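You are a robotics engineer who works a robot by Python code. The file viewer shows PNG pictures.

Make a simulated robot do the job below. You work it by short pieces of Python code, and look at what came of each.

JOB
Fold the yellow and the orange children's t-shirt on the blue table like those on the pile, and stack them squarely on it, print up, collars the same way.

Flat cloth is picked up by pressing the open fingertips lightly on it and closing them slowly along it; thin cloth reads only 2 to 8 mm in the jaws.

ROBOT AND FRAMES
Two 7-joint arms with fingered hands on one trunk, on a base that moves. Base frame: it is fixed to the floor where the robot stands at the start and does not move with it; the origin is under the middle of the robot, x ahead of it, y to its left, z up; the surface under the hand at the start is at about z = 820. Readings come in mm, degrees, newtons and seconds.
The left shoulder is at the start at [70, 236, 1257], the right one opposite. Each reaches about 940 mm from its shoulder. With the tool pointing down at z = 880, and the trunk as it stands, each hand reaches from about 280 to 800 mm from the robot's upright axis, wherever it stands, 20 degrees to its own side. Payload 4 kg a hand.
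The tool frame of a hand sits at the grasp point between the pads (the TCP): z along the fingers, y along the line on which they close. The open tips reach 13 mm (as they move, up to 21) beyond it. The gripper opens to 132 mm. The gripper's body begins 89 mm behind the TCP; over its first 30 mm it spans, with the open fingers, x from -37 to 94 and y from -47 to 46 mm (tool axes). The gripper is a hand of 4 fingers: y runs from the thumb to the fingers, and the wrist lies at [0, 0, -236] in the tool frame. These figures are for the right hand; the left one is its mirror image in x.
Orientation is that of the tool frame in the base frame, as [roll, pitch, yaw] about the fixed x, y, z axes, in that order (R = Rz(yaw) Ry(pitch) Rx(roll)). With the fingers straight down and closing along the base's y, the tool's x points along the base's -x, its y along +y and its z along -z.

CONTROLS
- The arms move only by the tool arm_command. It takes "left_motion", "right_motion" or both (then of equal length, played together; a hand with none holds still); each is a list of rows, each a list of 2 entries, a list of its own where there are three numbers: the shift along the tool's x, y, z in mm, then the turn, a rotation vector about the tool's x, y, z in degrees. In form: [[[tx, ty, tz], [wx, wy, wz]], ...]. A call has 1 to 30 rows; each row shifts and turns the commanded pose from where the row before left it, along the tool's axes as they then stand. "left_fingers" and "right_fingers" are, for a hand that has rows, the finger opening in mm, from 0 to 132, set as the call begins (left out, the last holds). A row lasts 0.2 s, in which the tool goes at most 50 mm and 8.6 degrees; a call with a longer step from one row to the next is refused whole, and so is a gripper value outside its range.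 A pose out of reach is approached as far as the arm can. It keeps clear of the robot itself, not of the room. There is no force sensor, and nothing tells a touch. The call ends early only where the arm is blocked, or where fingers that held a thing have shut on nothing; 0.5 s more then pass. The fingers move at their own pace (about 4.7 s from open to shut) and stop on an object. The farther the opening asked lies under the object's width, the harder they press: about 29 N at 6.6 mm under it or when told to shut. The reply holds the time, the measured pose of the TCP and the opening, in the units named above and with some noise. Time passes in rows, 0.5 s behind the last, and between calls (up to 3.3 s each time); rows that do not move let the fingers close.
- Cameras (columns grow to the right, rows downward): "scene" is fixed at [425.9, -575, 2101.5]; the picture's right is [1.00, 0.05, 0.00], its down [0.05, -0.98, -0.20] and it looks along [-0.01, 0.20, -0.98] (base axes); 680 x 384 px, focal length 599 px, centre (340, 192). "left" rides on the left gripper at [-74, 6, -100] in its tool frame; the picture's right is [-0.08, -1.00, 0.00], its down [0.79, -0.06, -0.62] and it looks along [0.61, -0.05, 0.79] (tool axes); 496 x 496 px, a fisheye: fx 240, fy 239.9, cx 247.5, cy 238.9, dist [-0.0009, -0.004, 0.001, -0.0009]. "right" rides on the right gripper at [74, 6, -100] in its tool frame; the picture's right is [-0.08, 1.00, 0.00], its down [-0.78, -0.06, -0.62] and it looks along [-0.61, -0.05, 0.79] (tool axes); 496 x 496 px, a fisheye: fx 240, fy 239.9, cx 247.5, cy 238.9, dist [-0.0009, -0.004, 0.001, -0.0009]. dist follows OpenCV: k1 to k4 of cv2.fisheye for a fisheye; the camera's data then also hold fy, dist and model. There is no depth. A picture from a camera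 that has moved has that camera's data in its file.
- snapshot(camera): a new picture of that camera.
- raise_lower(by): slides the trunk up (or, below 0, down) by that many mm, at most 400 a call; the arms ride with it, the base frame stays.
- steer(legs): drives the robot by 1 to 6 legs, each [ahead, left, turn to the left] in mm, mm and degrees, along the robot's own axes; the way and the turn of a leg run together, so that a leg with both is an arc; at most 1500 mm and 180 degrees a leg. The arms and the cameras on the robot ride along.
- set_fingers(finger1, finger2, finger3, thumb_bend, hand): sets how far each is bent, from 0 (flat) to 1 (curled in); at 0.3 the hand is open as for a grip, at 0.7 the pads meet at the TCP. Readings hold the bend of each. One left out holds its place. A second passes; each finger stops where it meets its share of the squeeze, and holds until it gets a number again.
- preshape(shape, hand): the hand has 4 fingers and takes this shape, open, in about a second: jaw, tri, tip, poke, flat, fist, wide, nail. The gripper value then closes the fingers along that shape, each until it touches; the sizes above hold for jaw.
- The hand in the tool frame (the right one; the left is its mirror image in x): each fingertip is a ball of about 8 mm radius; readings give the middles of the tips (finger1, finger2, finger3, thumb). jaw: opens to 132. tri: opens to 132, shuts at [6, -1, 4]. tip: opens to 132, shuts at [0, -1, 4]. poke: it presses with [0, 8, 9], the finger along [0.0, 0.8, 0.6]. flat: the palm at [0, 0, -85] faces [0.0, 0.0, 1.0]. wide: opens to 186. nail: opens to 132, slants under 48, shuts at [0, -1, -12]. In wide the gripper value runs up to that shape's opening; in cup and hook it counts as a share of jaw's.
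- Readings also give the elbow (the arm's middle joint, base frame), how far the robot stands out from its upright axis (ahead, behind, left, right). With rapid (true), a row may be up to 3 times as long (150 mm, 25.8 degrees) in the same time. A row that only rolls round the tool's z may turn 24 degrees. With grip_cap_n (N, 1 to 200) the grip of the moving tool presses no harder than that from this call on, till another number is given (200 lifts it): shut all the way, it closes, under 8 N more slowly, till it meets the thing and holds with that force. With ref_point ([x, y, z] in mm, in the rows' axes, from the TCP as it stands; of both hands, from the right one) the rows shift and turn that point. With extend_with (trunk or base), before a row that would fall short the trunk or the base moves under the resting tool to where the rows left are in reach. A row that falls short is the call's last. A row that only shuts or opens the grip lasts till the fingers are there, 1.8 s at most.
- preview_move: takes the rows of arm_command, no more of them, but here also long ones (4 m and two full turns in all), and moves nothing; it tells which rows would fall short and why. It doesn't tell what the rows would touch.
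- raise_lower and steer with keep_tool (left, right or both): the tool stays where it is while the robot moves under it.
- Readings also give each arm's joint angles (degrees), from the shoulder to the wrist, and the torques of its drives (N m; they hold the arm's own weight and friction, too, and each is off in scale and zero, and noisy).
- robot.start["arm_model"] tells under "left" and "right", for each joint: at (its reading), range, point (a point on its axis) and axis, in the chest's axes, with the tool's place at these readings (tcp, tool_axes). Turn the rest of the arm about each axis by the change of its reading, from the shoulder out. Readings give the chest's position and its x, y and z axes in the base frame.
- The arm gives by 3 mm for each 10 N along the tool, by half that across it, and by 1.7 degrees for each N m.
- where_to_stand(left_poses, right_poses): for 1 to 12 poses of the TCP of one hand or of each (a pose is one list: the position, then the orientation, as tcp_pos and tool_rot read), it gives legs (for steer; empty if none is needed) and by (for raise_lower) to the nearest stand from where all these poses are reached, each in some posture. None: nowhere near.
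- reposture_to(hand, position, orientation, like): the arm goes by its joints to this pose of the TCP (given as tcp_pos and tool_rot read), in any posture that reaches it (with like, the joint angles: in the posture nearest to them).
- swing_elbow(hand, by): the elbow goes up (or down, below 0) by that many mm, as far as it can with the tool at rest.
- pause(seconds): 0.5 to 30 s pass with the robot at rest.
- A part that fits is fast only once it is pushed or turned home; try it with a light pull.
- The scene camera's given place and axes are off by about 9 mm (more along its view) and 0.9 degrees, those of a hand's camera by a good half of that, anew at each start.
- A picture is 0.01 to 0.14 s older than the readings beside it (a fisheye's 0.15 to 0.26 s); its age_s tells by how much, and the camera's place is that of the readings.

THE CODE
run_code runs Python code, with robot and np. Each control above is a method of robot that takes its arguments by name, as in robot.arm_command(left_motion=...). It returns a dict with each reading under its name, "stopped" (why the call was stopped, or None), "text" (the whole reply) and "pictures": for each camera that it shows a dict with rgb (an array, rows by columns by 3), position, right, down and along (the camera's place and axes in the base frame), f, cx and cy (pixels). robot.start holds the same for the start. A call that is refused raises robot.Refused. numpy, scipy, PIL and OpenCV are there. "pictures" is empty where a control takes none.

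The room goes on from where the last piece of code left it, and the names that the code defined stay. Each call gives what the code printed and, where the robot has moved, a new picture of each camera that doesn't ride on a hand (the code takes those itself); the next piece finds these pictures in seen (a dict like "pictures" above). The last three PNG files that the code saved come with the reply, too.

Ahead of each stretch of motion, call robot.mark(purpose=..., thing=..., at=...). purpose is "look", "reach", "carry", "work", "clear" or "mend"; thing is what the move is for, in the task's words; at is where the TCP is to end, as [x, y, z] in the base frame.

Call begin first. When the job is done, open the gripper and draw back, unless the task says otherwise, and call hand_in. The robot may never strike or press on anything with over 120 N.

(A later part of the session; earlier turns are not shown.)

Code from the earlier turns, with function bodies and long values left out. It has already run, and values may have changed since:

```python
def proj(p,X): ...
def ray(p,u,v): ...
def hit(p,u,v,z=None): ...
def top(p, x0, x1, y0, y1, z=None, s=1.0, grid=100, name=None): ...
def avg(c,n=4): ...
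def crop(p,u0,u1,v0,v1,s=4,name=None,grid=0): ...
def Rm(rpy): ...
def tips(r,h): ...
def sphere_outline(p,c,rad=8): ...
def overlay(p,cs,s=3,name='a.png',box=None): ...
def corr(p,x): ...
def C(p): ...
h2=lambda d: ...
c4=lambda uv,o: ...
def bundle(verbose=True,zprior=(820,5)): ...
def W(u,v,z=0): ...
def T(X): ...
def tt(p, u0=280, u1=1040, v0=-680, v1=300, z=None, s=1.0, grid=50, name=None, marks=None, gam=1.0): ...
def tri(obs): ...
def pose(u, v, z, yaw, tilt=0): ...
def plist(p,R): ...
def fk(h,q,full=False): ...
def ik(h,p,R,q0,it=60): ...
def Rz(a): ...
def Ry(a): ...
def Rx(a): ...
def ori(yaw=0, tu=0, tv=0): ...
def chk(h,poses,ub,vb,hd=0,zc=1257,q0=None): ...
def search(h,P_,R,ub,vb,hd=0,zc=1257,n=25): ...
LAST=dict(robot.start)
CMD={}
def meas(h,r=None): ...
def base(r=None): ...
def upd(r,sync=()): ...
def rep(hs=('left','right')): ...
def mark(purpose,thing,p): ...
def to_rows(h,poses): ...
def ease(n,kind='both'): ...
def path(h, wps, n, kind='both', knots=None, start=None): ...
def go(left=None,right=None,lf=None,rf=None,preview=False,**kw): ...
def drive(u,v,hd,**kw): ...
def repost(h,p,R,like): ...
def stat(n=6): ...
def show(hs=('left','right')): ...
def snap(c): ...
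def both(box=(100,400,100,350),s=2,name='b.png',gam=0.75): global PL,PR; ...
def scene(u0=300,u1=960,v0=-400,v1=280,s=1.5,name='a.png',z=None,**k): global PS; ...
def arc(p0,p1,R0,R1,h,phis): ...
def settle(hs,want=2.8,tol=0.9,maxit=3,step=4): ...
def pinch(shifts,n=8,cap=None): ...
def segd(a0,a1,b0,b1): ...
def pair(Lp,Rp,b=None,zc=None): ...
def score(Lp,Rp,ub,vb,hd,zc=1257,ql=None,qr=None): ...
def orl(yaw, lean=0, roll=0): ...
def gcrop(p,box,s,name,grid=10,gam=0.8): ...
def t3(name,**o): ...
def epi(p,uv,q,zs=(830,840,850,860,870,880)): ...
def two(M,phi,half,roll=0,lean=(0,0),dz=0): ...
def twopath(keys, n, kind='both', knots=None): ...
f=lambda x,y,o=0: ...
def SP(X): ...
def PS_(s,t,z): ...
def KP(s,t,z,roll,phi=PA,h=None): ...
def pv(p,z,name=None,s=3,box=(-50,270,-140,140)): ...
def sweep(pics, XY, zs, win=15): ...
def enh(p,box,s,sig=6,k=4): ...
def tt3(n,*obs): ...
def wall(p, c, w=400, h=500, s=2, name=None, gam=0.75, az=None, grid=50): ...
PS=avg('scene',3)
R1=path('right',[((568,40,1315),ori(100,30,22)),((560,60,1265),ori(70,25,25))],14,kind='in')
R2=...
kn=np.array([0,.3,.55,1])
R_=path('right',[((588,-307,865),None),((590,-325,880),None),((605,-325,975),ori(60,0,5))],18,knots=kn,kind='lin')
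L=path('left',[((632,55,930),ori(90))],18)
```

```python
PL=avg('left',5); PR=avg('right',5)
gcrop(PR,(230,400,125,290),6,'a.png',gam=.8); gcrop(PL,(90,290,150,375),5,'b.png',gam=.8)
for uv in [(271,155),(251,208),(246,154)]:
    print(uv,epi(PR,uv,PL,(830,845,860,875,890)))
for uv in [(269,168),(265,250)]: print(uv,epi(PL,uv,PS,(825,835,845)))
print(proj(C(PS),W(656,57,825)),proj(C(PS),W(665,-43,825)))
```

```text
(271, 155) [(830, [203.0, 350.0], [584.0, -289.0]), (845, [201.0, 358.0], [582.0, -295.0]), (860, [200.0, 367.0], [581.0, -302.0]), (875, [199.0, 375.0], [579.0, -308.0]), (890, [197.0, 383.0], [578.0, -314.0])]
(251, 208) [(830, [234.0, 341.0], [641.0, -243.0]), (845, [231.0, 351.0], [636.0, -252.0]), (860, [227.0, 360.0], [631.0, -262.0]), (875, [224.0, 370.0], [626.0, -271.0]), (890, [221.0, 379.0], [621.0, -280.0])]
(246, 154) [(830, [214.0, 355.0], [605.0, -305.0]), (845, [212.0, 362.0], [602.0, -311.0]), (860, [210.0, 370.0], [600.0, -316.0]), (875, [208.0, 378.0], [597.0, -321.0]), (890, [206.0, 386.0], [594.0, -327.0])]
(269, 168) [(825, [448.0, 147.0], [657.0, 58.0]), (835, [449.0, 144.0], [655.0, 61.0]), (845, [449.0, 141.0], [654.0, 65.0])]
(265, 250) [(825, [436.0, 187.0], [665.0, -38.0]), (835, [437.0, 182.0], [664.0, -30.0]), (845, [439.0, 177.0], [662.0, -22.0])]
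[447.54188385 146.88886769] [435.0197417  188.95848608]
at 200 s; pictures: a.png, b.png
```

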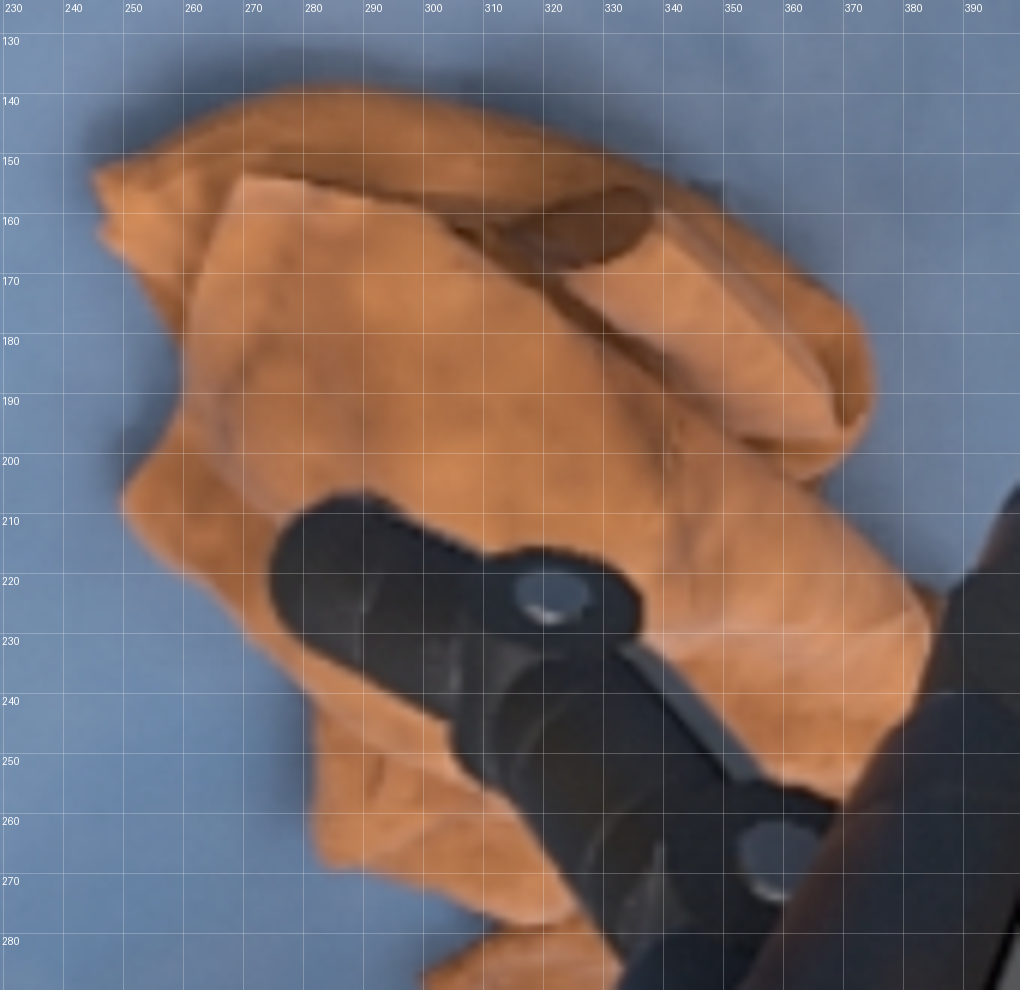

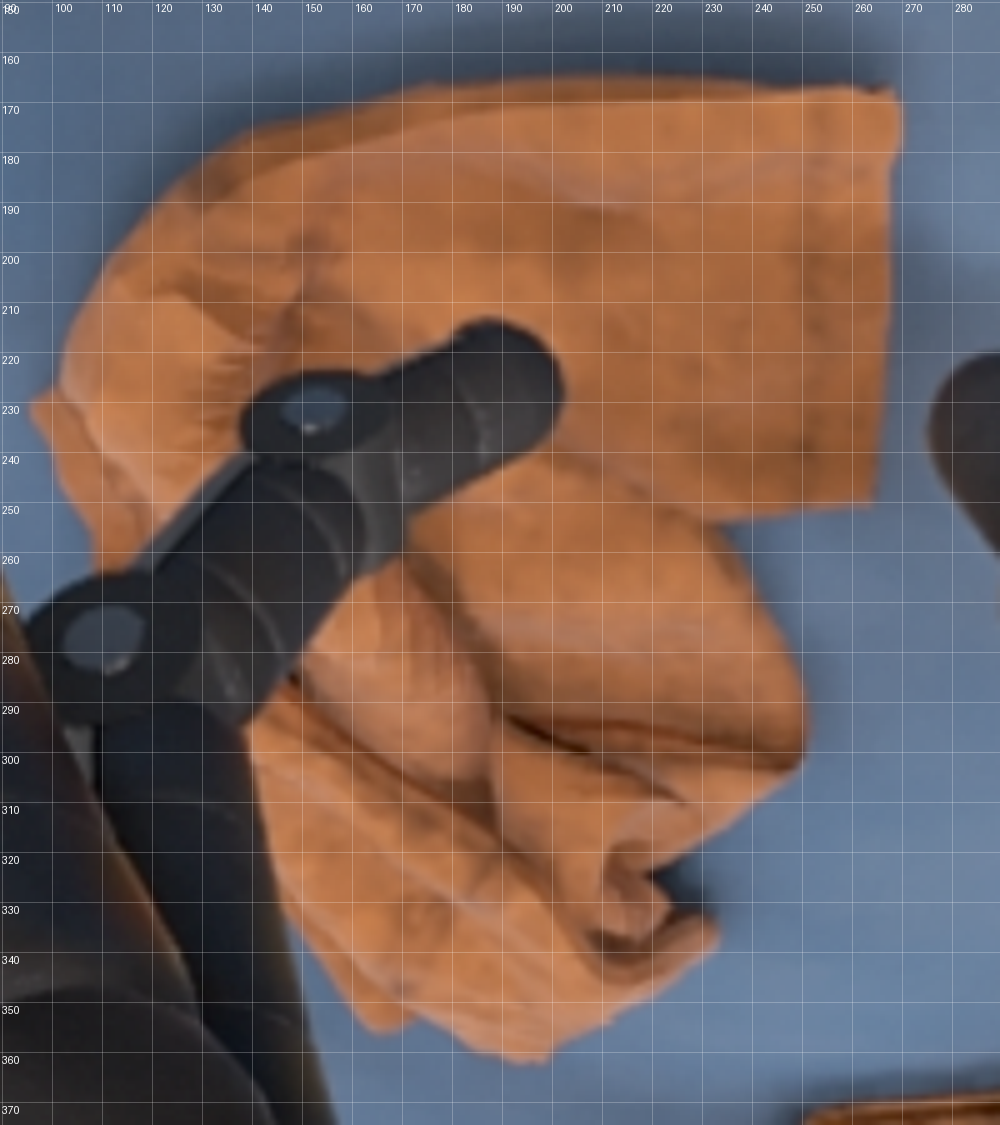

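```python
for uv,z in [((271,155),850),((285,157),853),((300,160),855),((330,182),855),((343,200),855),((264,168),857),((261,182),862),((262,195),862),((251,208),832),((246,154),828),((280,140),828)]:
    print(uv,T(hit(C(PR),*uv,z=z)).round(0))
print(T(C(PR)['position']).round(0))
```

```text
(271, 155) [ 582. -297.  850.]
(285, 157) [ 571. -289.  853.]
(300, 160) [ 560. -278.  855.]
(330, 182) [ 543. -237.  855.]
(343, 200) [ 539. -205.  855.]
(264, 168) [ 594. -292.  857.]
(261, 182) [ 604. -283.  862.]
(262, 195) [ 612. -270.  862.]
(251, 208) [ 641. -244.  832.]
(246, 154) [ 606. -305.  828.]
(280, 140) [ 567. -298.  828.]
[ 558. -392. 1073.]
at 200 s; pictures: none, as the robot has not moved
```

```python
ax=np.array([-0.6,0.8,0]); E=np.array([590.5,-292,0.]); RB=orl(37,0,35)
mark('reach','orange t-shirt',E+18*ax+[0,0,864])
L=path('left',[((626,45,865),ori(90)),((626,45,832),ori(90))],14)
R_=path('right',[(E+0*ax+[0,0,905],orl(40,0,30)),(E+2*ax+[0,0,867],RB),(E+18*ax+[0,0,866],RB)],14,knots=np.array([0,.55,.8,1]))
go(L,R_,lf=36); show(); settle(['left']); both((110,390,110,350),3)
```

```text
left z 832.0 err [-0.   0.3  1.4] w 36.1 tq [18.64, -1.19, 8.51, 1.73, -0.16, 0.33, -0.26] tips [[103.2, -12.5], [26.4, 4.7], [103.0, -12.1], [-27.8, 4.1]]
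right z 866.0 err [-0.2  1.4  0.4] w 42.0 tq [18.02, -0.29, 7.56, -0.51, 0.35, 0.64, -0.06] tips [[101.0, -10.9], [27.9, 4.5], [96.7, -7.8], [-29.8, 2.9]]
left z 830.3 err [0.1 0.3 2.8] w 36.1 tq [16.78, -0.9, 8.39, 0.63, 0.1, 0.32, -0.21] tips [[103.2, -12.5], [26.4, 4.7], [103.0, -12.1], [-27.2, 3.9]]
at 204 s; pictures: scene, b.png
```

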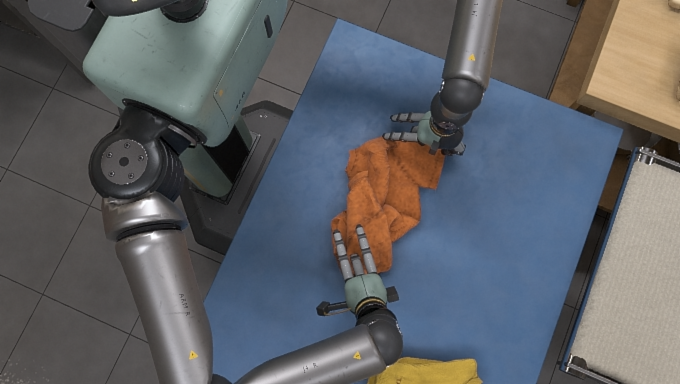

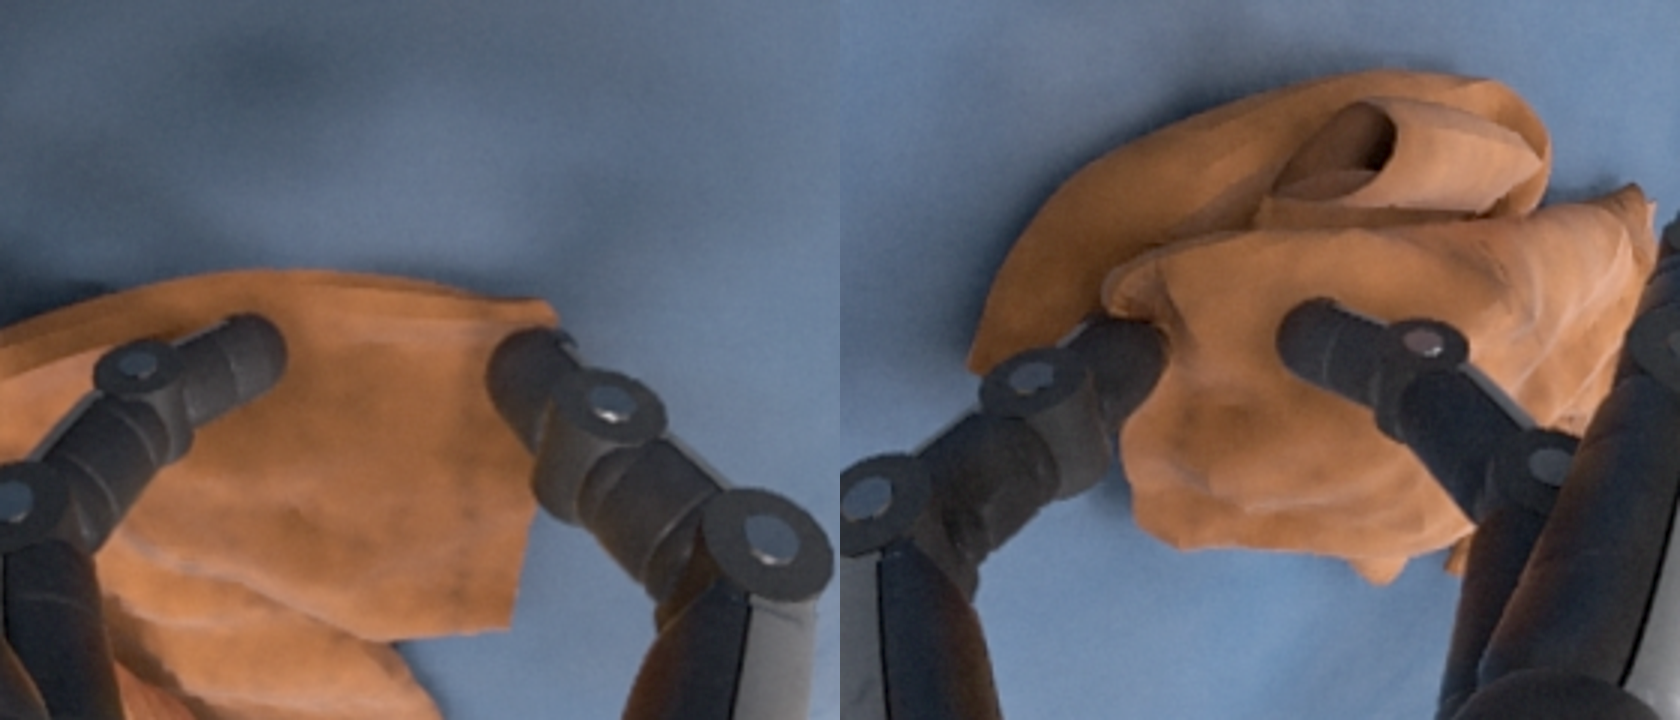

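```python
mark('work','orange t-shirt',(560,170,1290))
pinch({'left':[-16,0,0],'right':ax*4+[0,0,-8]},n=9); both((110,390,110,350),3,'c.png')
L=path('left',[((600,52,900),ori(105))],6); R_=path('right',[((585,-280,925),orl(35,0,30))],6)
go(L,R_); show(); both((60,440,60,400),2)
```

```text
left z 830.3 err [0.6 0.  3.7] w 0.0 tq [15.35, -1.13, 7.97, 1.7, -0.17, 0.25, -0.13] tips [[102.3, -12.2], [6.7, 5.6], [101.9, -10.4], [-11.7, 3.9]]
right z 858.0 err [-0.5  0.6 -0. ] w 11.8 tq [17.9, 0.06, 7.58, -0.36, 0.26, 0.58, -0.07] tips [[78.6, 3.4], [5.6, 1.0], [77.5, 3.7], [-10.9, 0.7]]
left z 900.0 err [-0.7  1.   0.2] w 0.0 tq [19.31, -0.86, 10.51, 0.81, -0.28, 0.21, -0.24] tips [[77.7, 4.0], [6.7, 5.6], [78.1, 4.0], [-9.6, 3.5]]
right z 925.0 err [-0.1  0.9  0.1] w 11.8 tq [17.2, -1.01, 7.91, -1.03, 0.31, 0.5, -0.13] tips [[78.6, 3.4], [5.6, 1.0], [77.5, 3.7], [-10.9, 0.7]]
at 210 s; pictures: scene, c.png, b.png
```

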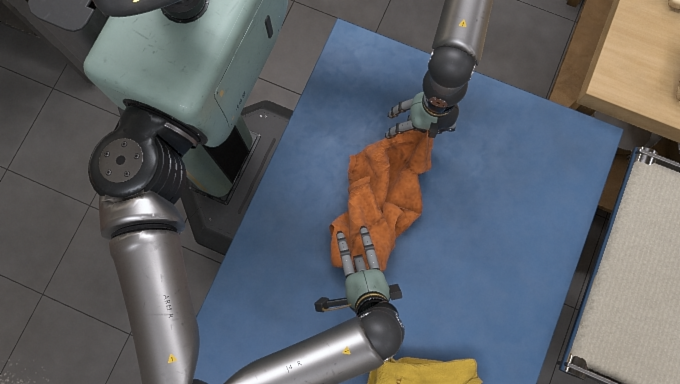

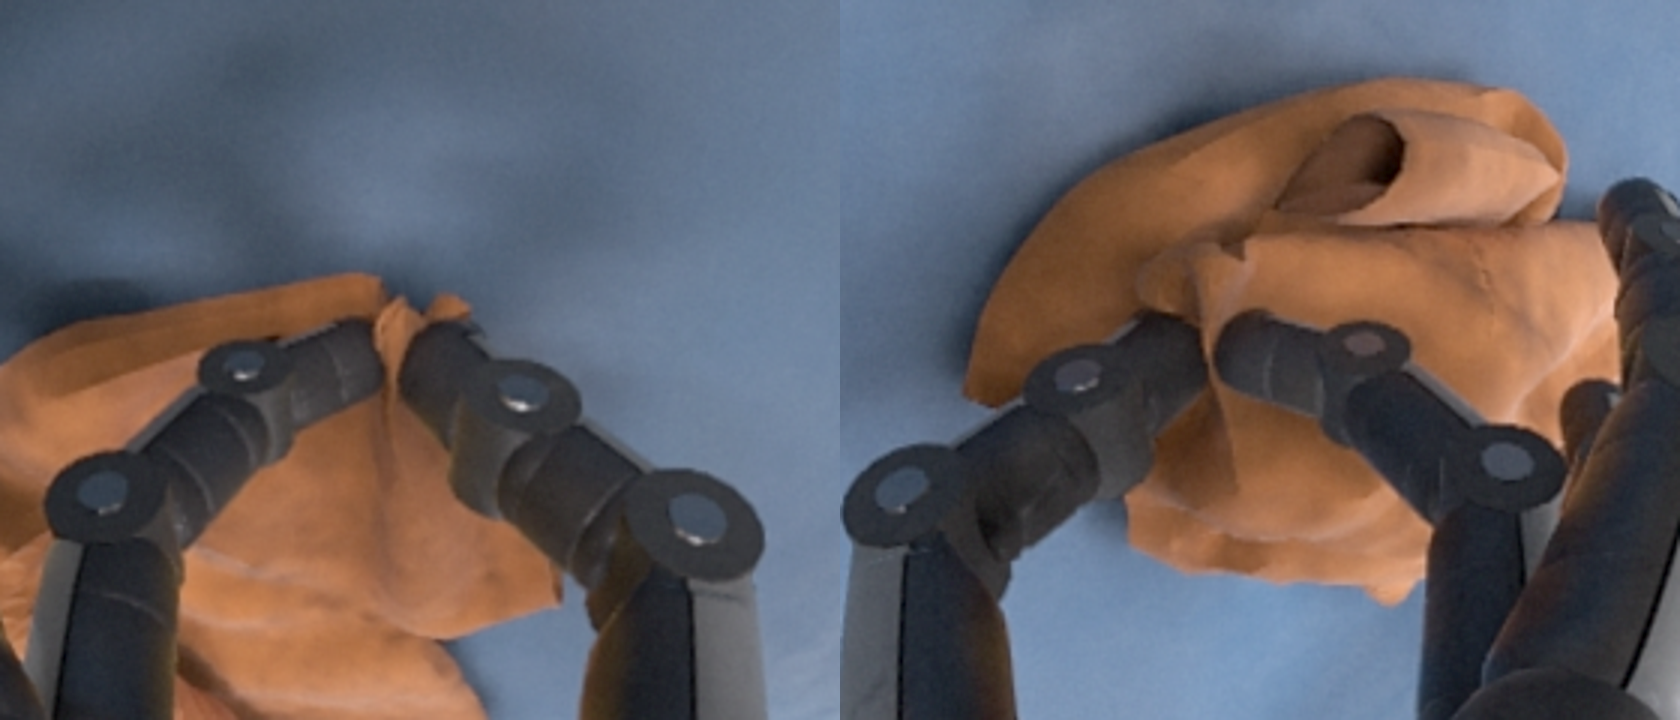

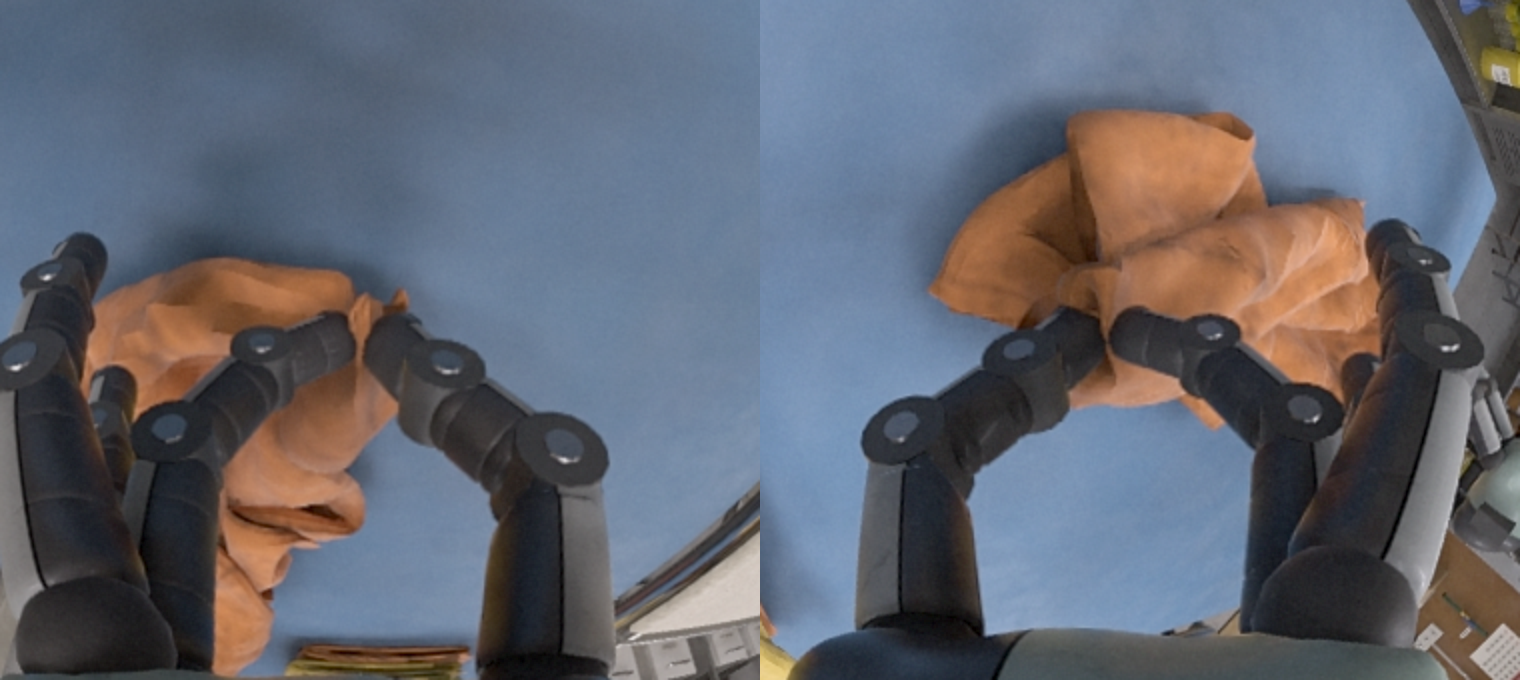

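```python
VC=-66
L=path('left',[((610,100,1080),ori(140,5,-12)),((660,VC+232,1315),ori(165,12,-28))],24)
R_=path('right',[((605,-285,1090),ori(25,0,25)),((660,VC-232,1315),ori(15,12,28))],24)
pair(L[7::8],R_[7::8])
r=go(L,R_,preview=True)
```

```text
L ([117, 44, -110, 126, -70, 14, 31], 0, 0, 14) R ([110, 63, -104, 118, -71, 29, 31], 0, 0, 13) gap 366
L ([138, 57, -106, 117, -76, 36, 41], 0, 0, 8) R ([135, 62, -105, 113, -76, 40, 41], 0, 0, 8) gap 423
L ([149, 55, -112, 100, -80, 47, 40], 0, 0, 4) R ([148, 53, -112, 98, -79, 48, 40], 0, 0, 5) gap 468
every row is in reach
left fingertips at the last pose, as now bent (base frame): [[611.0, -122.0, 1336.0], [672.0, -85.0, 1313.0], [649.0, -145.0, 1350.0], [682.0, -71.0, 1309.0]]
right fingertips at the last pose, as now bent (base frame): [[494.0, -434.0, 1336.0], [513.0, -505.0, 1317.0], [537.0, -442.0, 1350.0], [512.0, -521.0, 1310.0]]
at 210 s; pictures: scene
```

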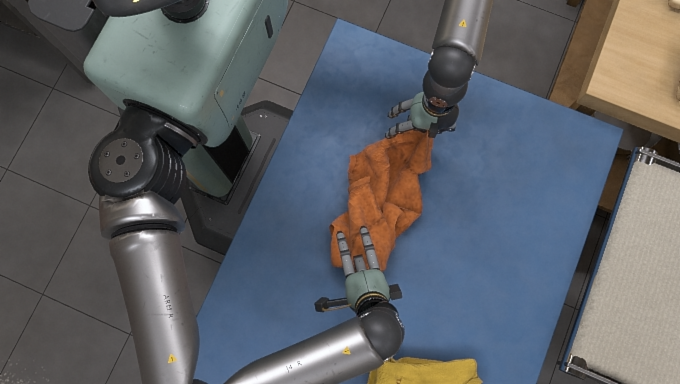

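```python
L=path('left',[((610,95,1080),ori(140,5,-12)),((660,VC+220,1315),ori(165,12,-28))],24)
R_=path('right',[((605,-283,1090),ori(25,0,25)),((660,VC-220,1315),ori(15,12,28))],24)
go(L,R_); show()
```

```text
left z 1315.0 err [-0.3  0.7  0.1] w 0.0 tq [13.01, -8.8, 10.02, -2.89, 0.59, 0.1, -0.19] tips [[77.7, 4.0], [6.7, 5.6], [78.1, 4.0], [-9.6, 3.5]]
right z 1315.0 err [-0.1 -0.1  0.2] w 11.8 tq [14.13, -6.1, 6.58, -6.19, 0.71, -0.03, -0.12] tips [[78.6, 3.4], [5.6, 1.0], [77.5, 3.7], [-10.9, 0.7]]
at 216 s; pictures: scene
```

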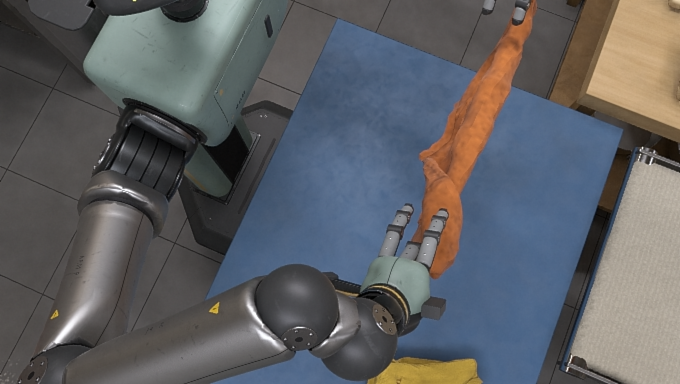

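```python
both((0,496,0,400),2); PS=avg('scene',2); gcrop(PS,(300,600,0,384),3,'a.png',grid=0)
```

```text
at 217 s; pictures: b.png, a.png
```

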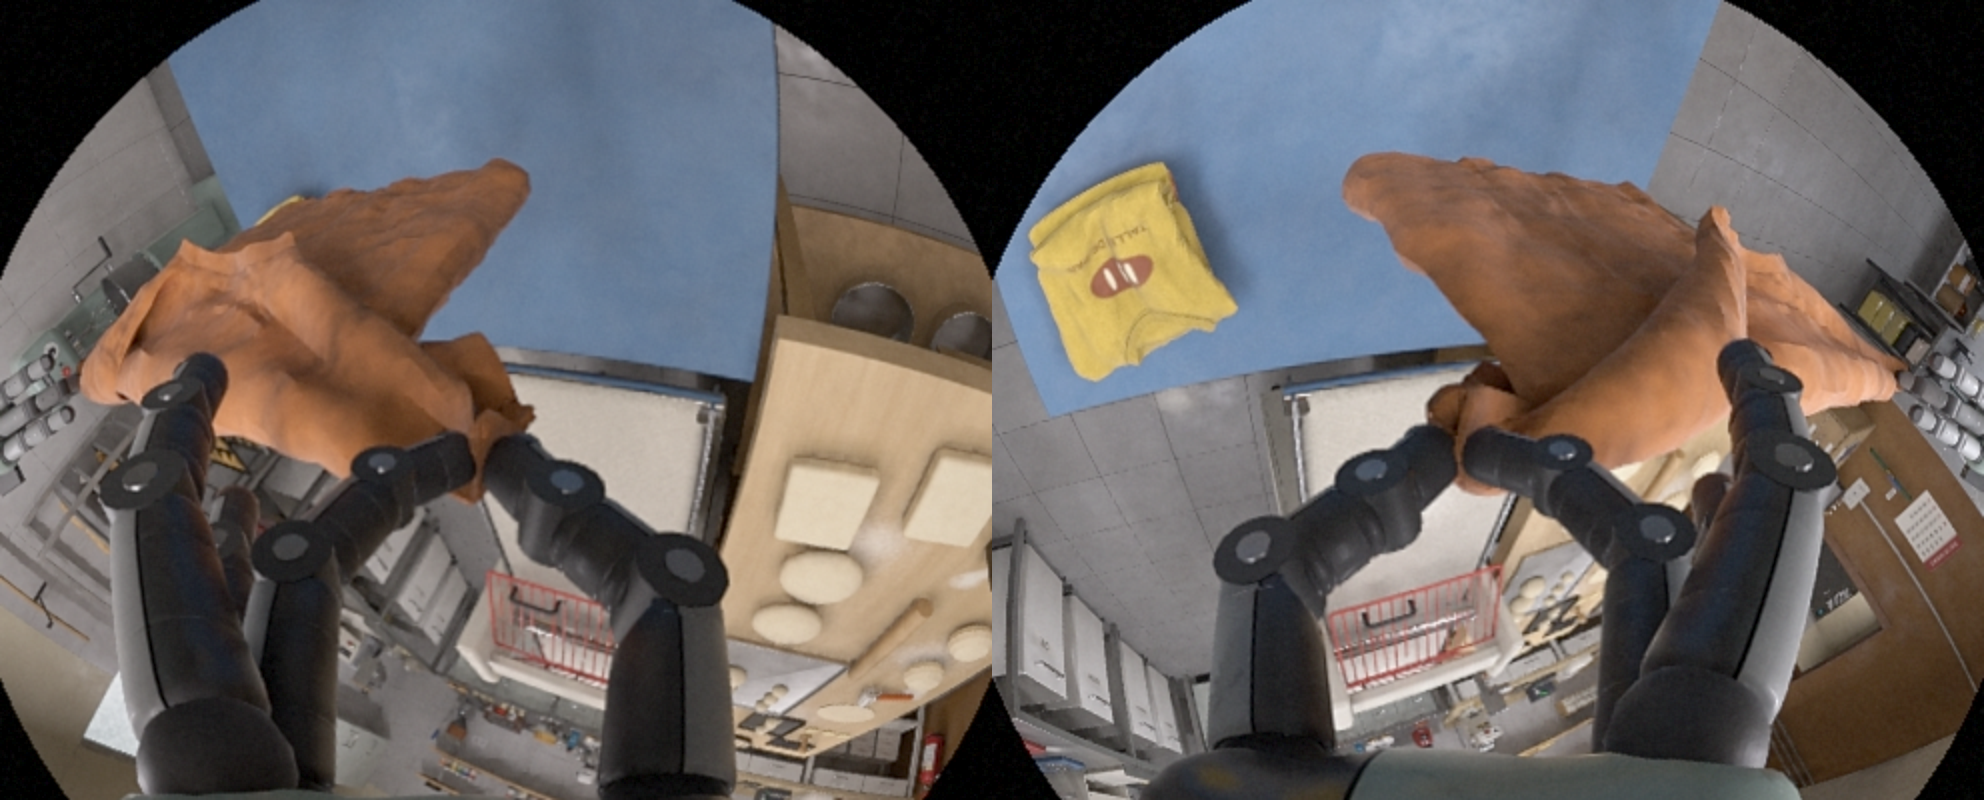

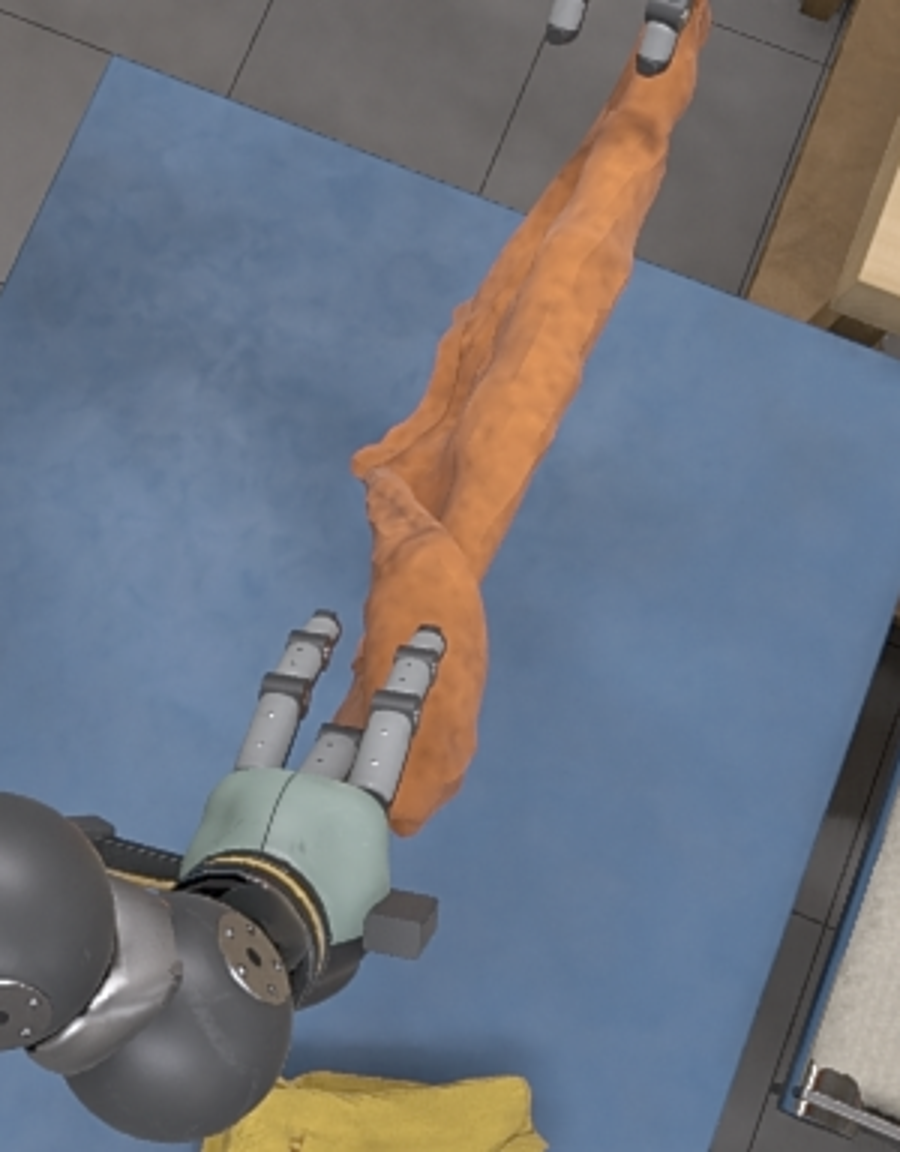

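```python
show(['left','right'])
from PIL import Image
ps=snap('scene'); pl=snap('left'); pr=snap('right')
Image.fromarray(ps['rgb']).resize((1360,768),Image.LANCZOS).save('a.png')
Image.fromarray(np.hstack([pl['rgb'],pr['rgb']])).resize((1600,800),Image.LANCZOS).save('b.png')
```

```text
left z 1315.0 err [-0.3  0.7  0.1] w 0.0 tq [13.01, -8.8, 10.02, -2.89, 0.59, 0.1, -0.19] tips [[77.7, 4.0], [6.7, 5.6], [78.1, 4.0], [-9.6, 3.5]]
right z 1315.0 err [-0.1 -0.1  0.2] w 11.8 tq [14.13, -6.1, 6.58, -6.19, 0.71, -0.03, -0.12] tips [[78.6, 3.4], [5.6, 1.0], [77.5, 3.7], [-10.9, 0.7]]
at 217 s; pictures: a.png, b.png
```

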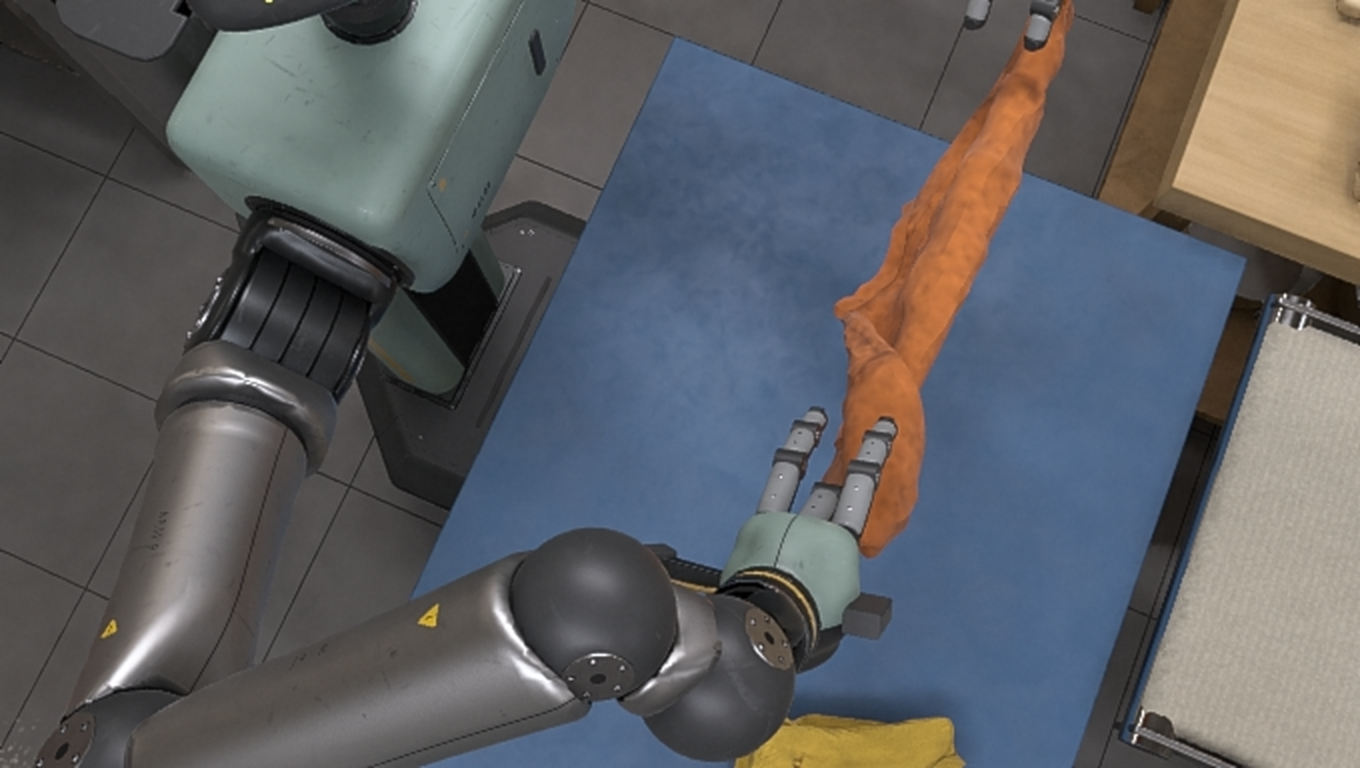

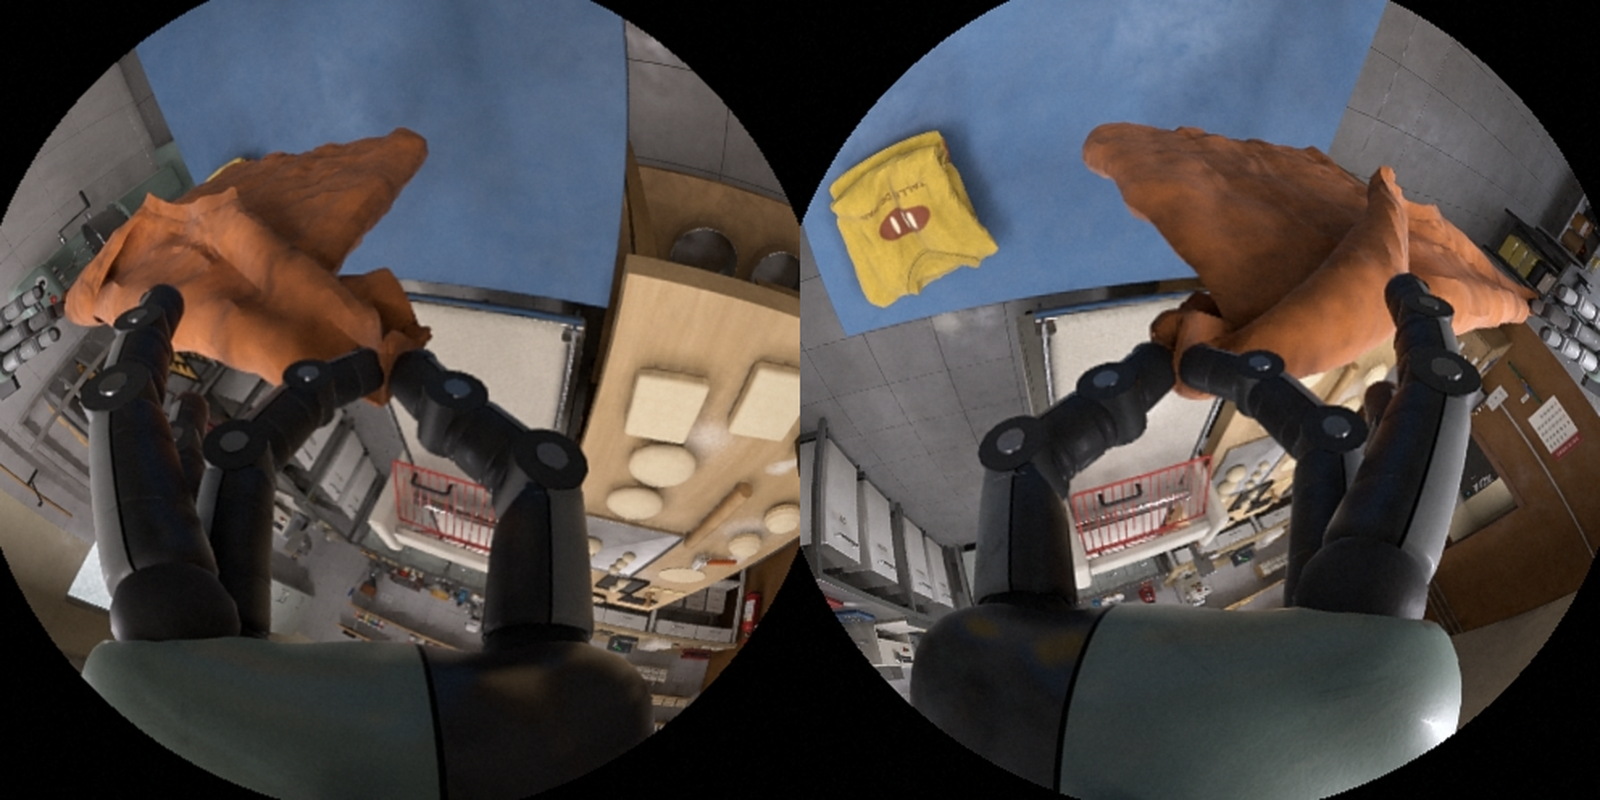

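```python
PL=avg('left',4); PR=avg('right',4); PS=avg('scene',4)
gcrop(PL,(30,290,60,260),5,'a.png',grid=20,gam=0.7)
gcrop(PR,(160,470,60,260),4.5,'b.png',grid=20,gam=0.7)
gcrop(PS,(390,560,0,300),4,'c.png',grid=20,gam=0.9)
```

```text
Traceback (most recent call last):
  File "code91", line 3, in <module>
    gcrop(PR,(160,470,60,260),4.5,'b.png',grid=20,gam=0.7)
    ~~~~~^^^^^^^^^^^^^^^^^^^^^^^^^^^^^^^^^^^^^^^^^^^^^^^^^
  File "code45", line 4, in gcrop
    q=dict(p); q['rgb']=(255*(p['rgb']/255)**gam).astype(np.uint8); return crop(q,*box,s,name,grid)
                                                                           ~~~~^^^^^^^^^^^^^^^^^^^^
  File "code3", line 9, in crop
    I=Image.fromarray(p['rgb'][v0:v1,u0:u1]); I=I.resize((I.width*s,I.height*s),Image.BICUBIC)
                                                ~~~~~~~~^^^^^^^^^^^^^^^^^^^^^^^^^^^^^^^^^^^^^^
TypeError: 'float' object cannot be interpreted as an integer
at 217 s; pictures: a.png
```

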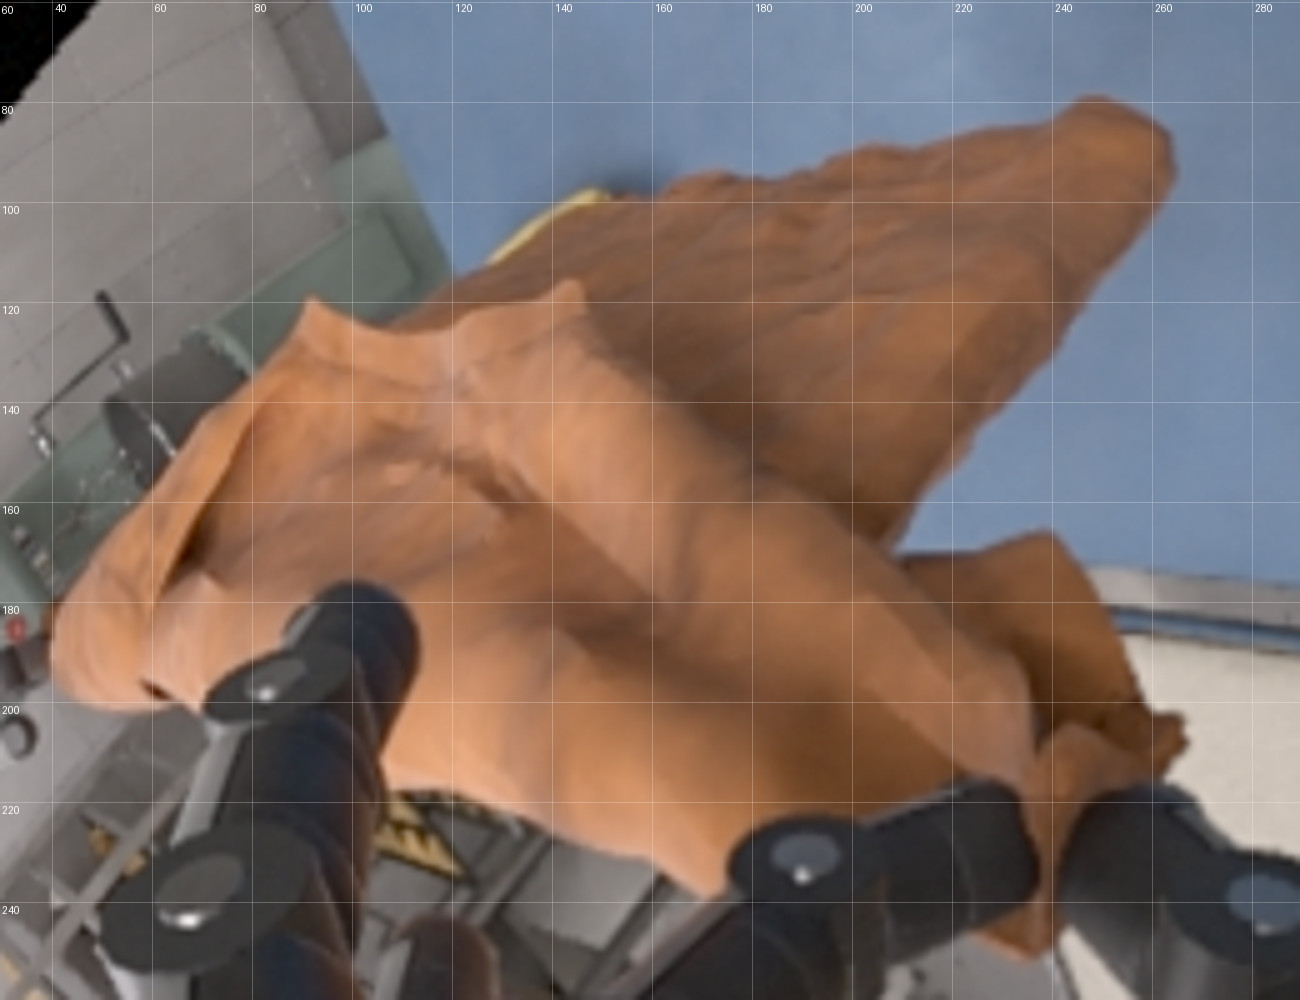

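```python
gcrop(PR,(160,470,60,260),4,'b.png',grid=20,gam=0.7)
gcrop(PS,(390,560,0,300),4,'c.png',grid=20,gam=0.9)
```

```text
at 217 s; pictures: b.png, c.png
```

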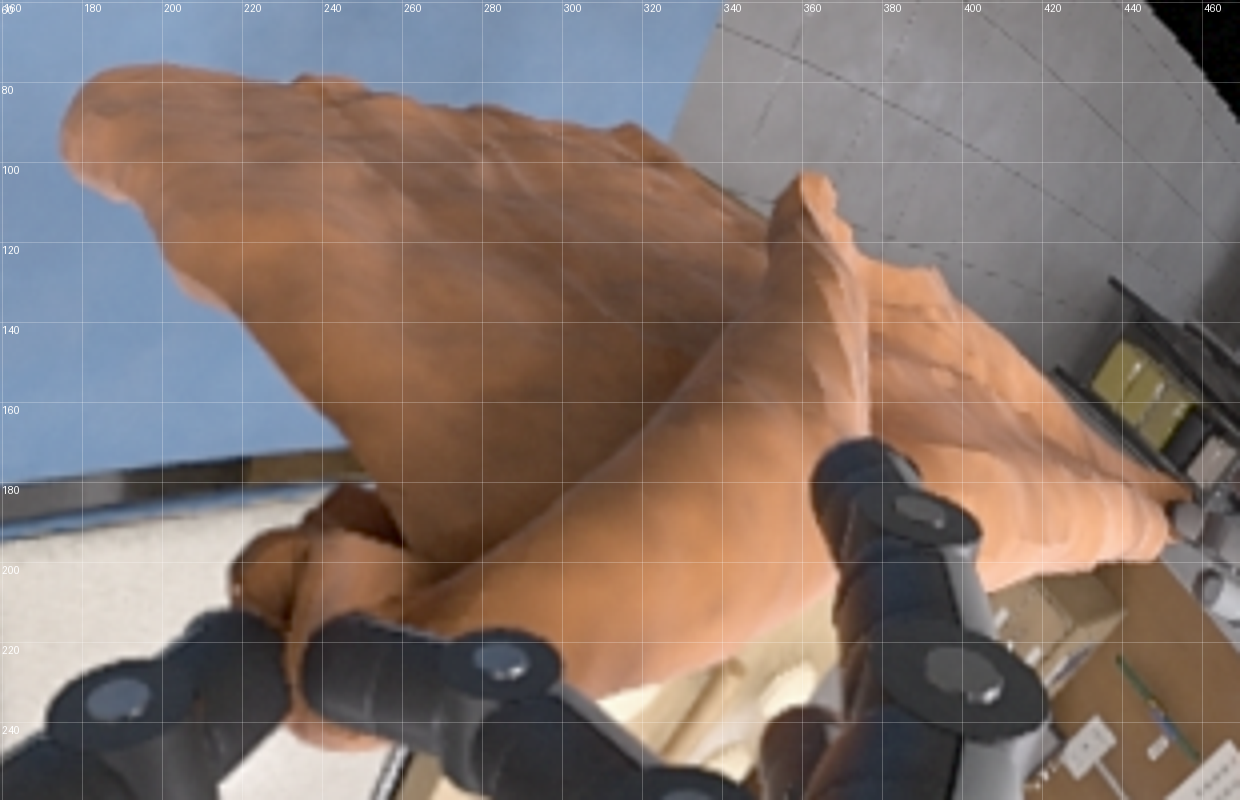

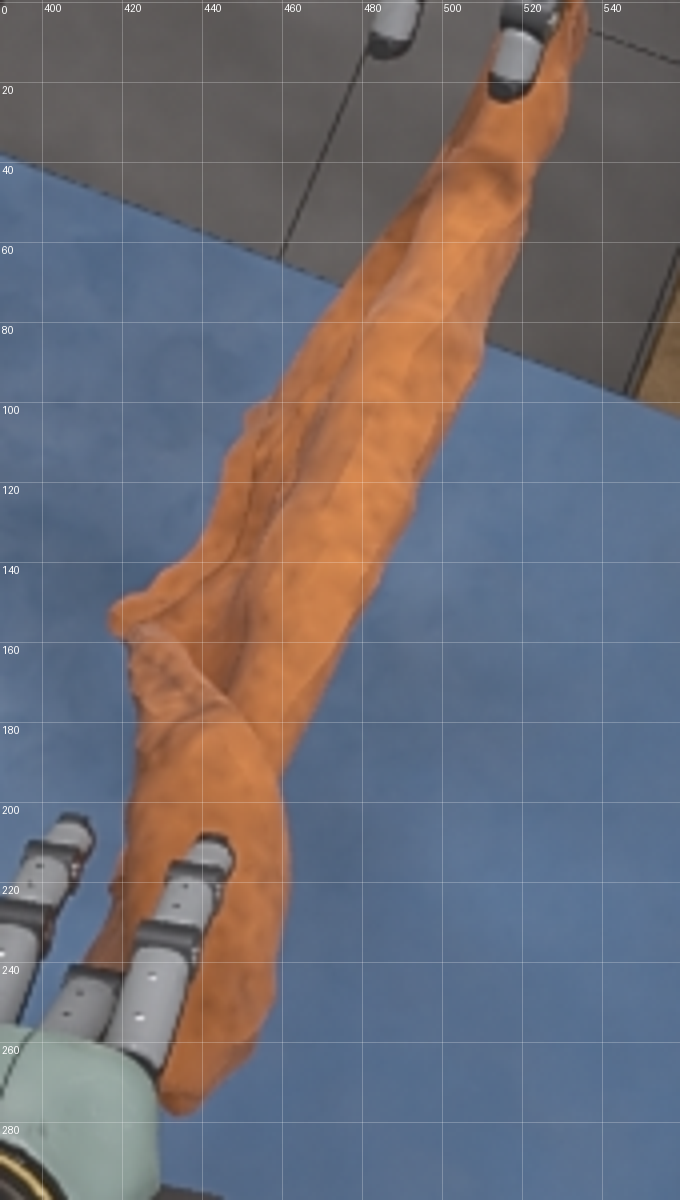

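```python
t3('collar R',l=(92,119),r=(358,103),s=(417,153))
t3('collar R (l,s)',l=(92,119),s=(417,153))
t3('collar L',l=(143,116),r=(393,127))
t3('collar L',l=(143,116),r=(393,127),s=(454,101))
t3('hem L',l=(250,80),r=(315,91))
t3('hem R',l=(150,98),r=(192,77))
a=wall(PL,(660,-66,1100),w=560,h=520,s=1.4,az=0); b=wall(PR,(660,-66,1100),w=560,h=520,s=1.4,az=0)
Image.fromarray(np.hstack([np.array(a),np.array(b)])).save('a.png')
print(CMD['left'][1].round(2),CMD['right'][1].round(2),LAST['left_joint angles'],LAST['right_joint angles'],LAST['chest position'])
```

```text
collar R [ 602. -107. 1218.] [0.1, 2.4, 2.5]
collar R (l,s) [ 601. -107. 1218.] [1.2, 1.2]
collar L [ 621.   -3. 1216.] [1.0, 1.0]
collar L [ 621.   -4. 1216.] [1.4, 1.2, 1.1]
hem L [ 651.   24. 1011.] [1.2, 1.2]
hem R [ 651. -229. 1007.] [4.4, 4.4]
cam [ 567.  213. 1379.] right [ 0. -1.  0.]
cam [ 566. -338. 1386.] right [ 0. -1.  0.]
[[ 0.93 -0.3   0.2 ]
 [-0.18 -0.87 -0.47]
 [ 0.31  0.4  -0.86]] [[-0.93 -0.3   0.2 ]
 [-0.18  0.87  0.47]
 [-0.31  0.4  -0.86]] [151.2, 54.7, -112.3, 102.2, -78.1, 48.0, 43.9] [150.0, 53.4, -112.1, 101.3, -76.3, 48.3, 43.7] [136.8, -119.6, 1259.1]
at 217 s; pictures: a.png
```

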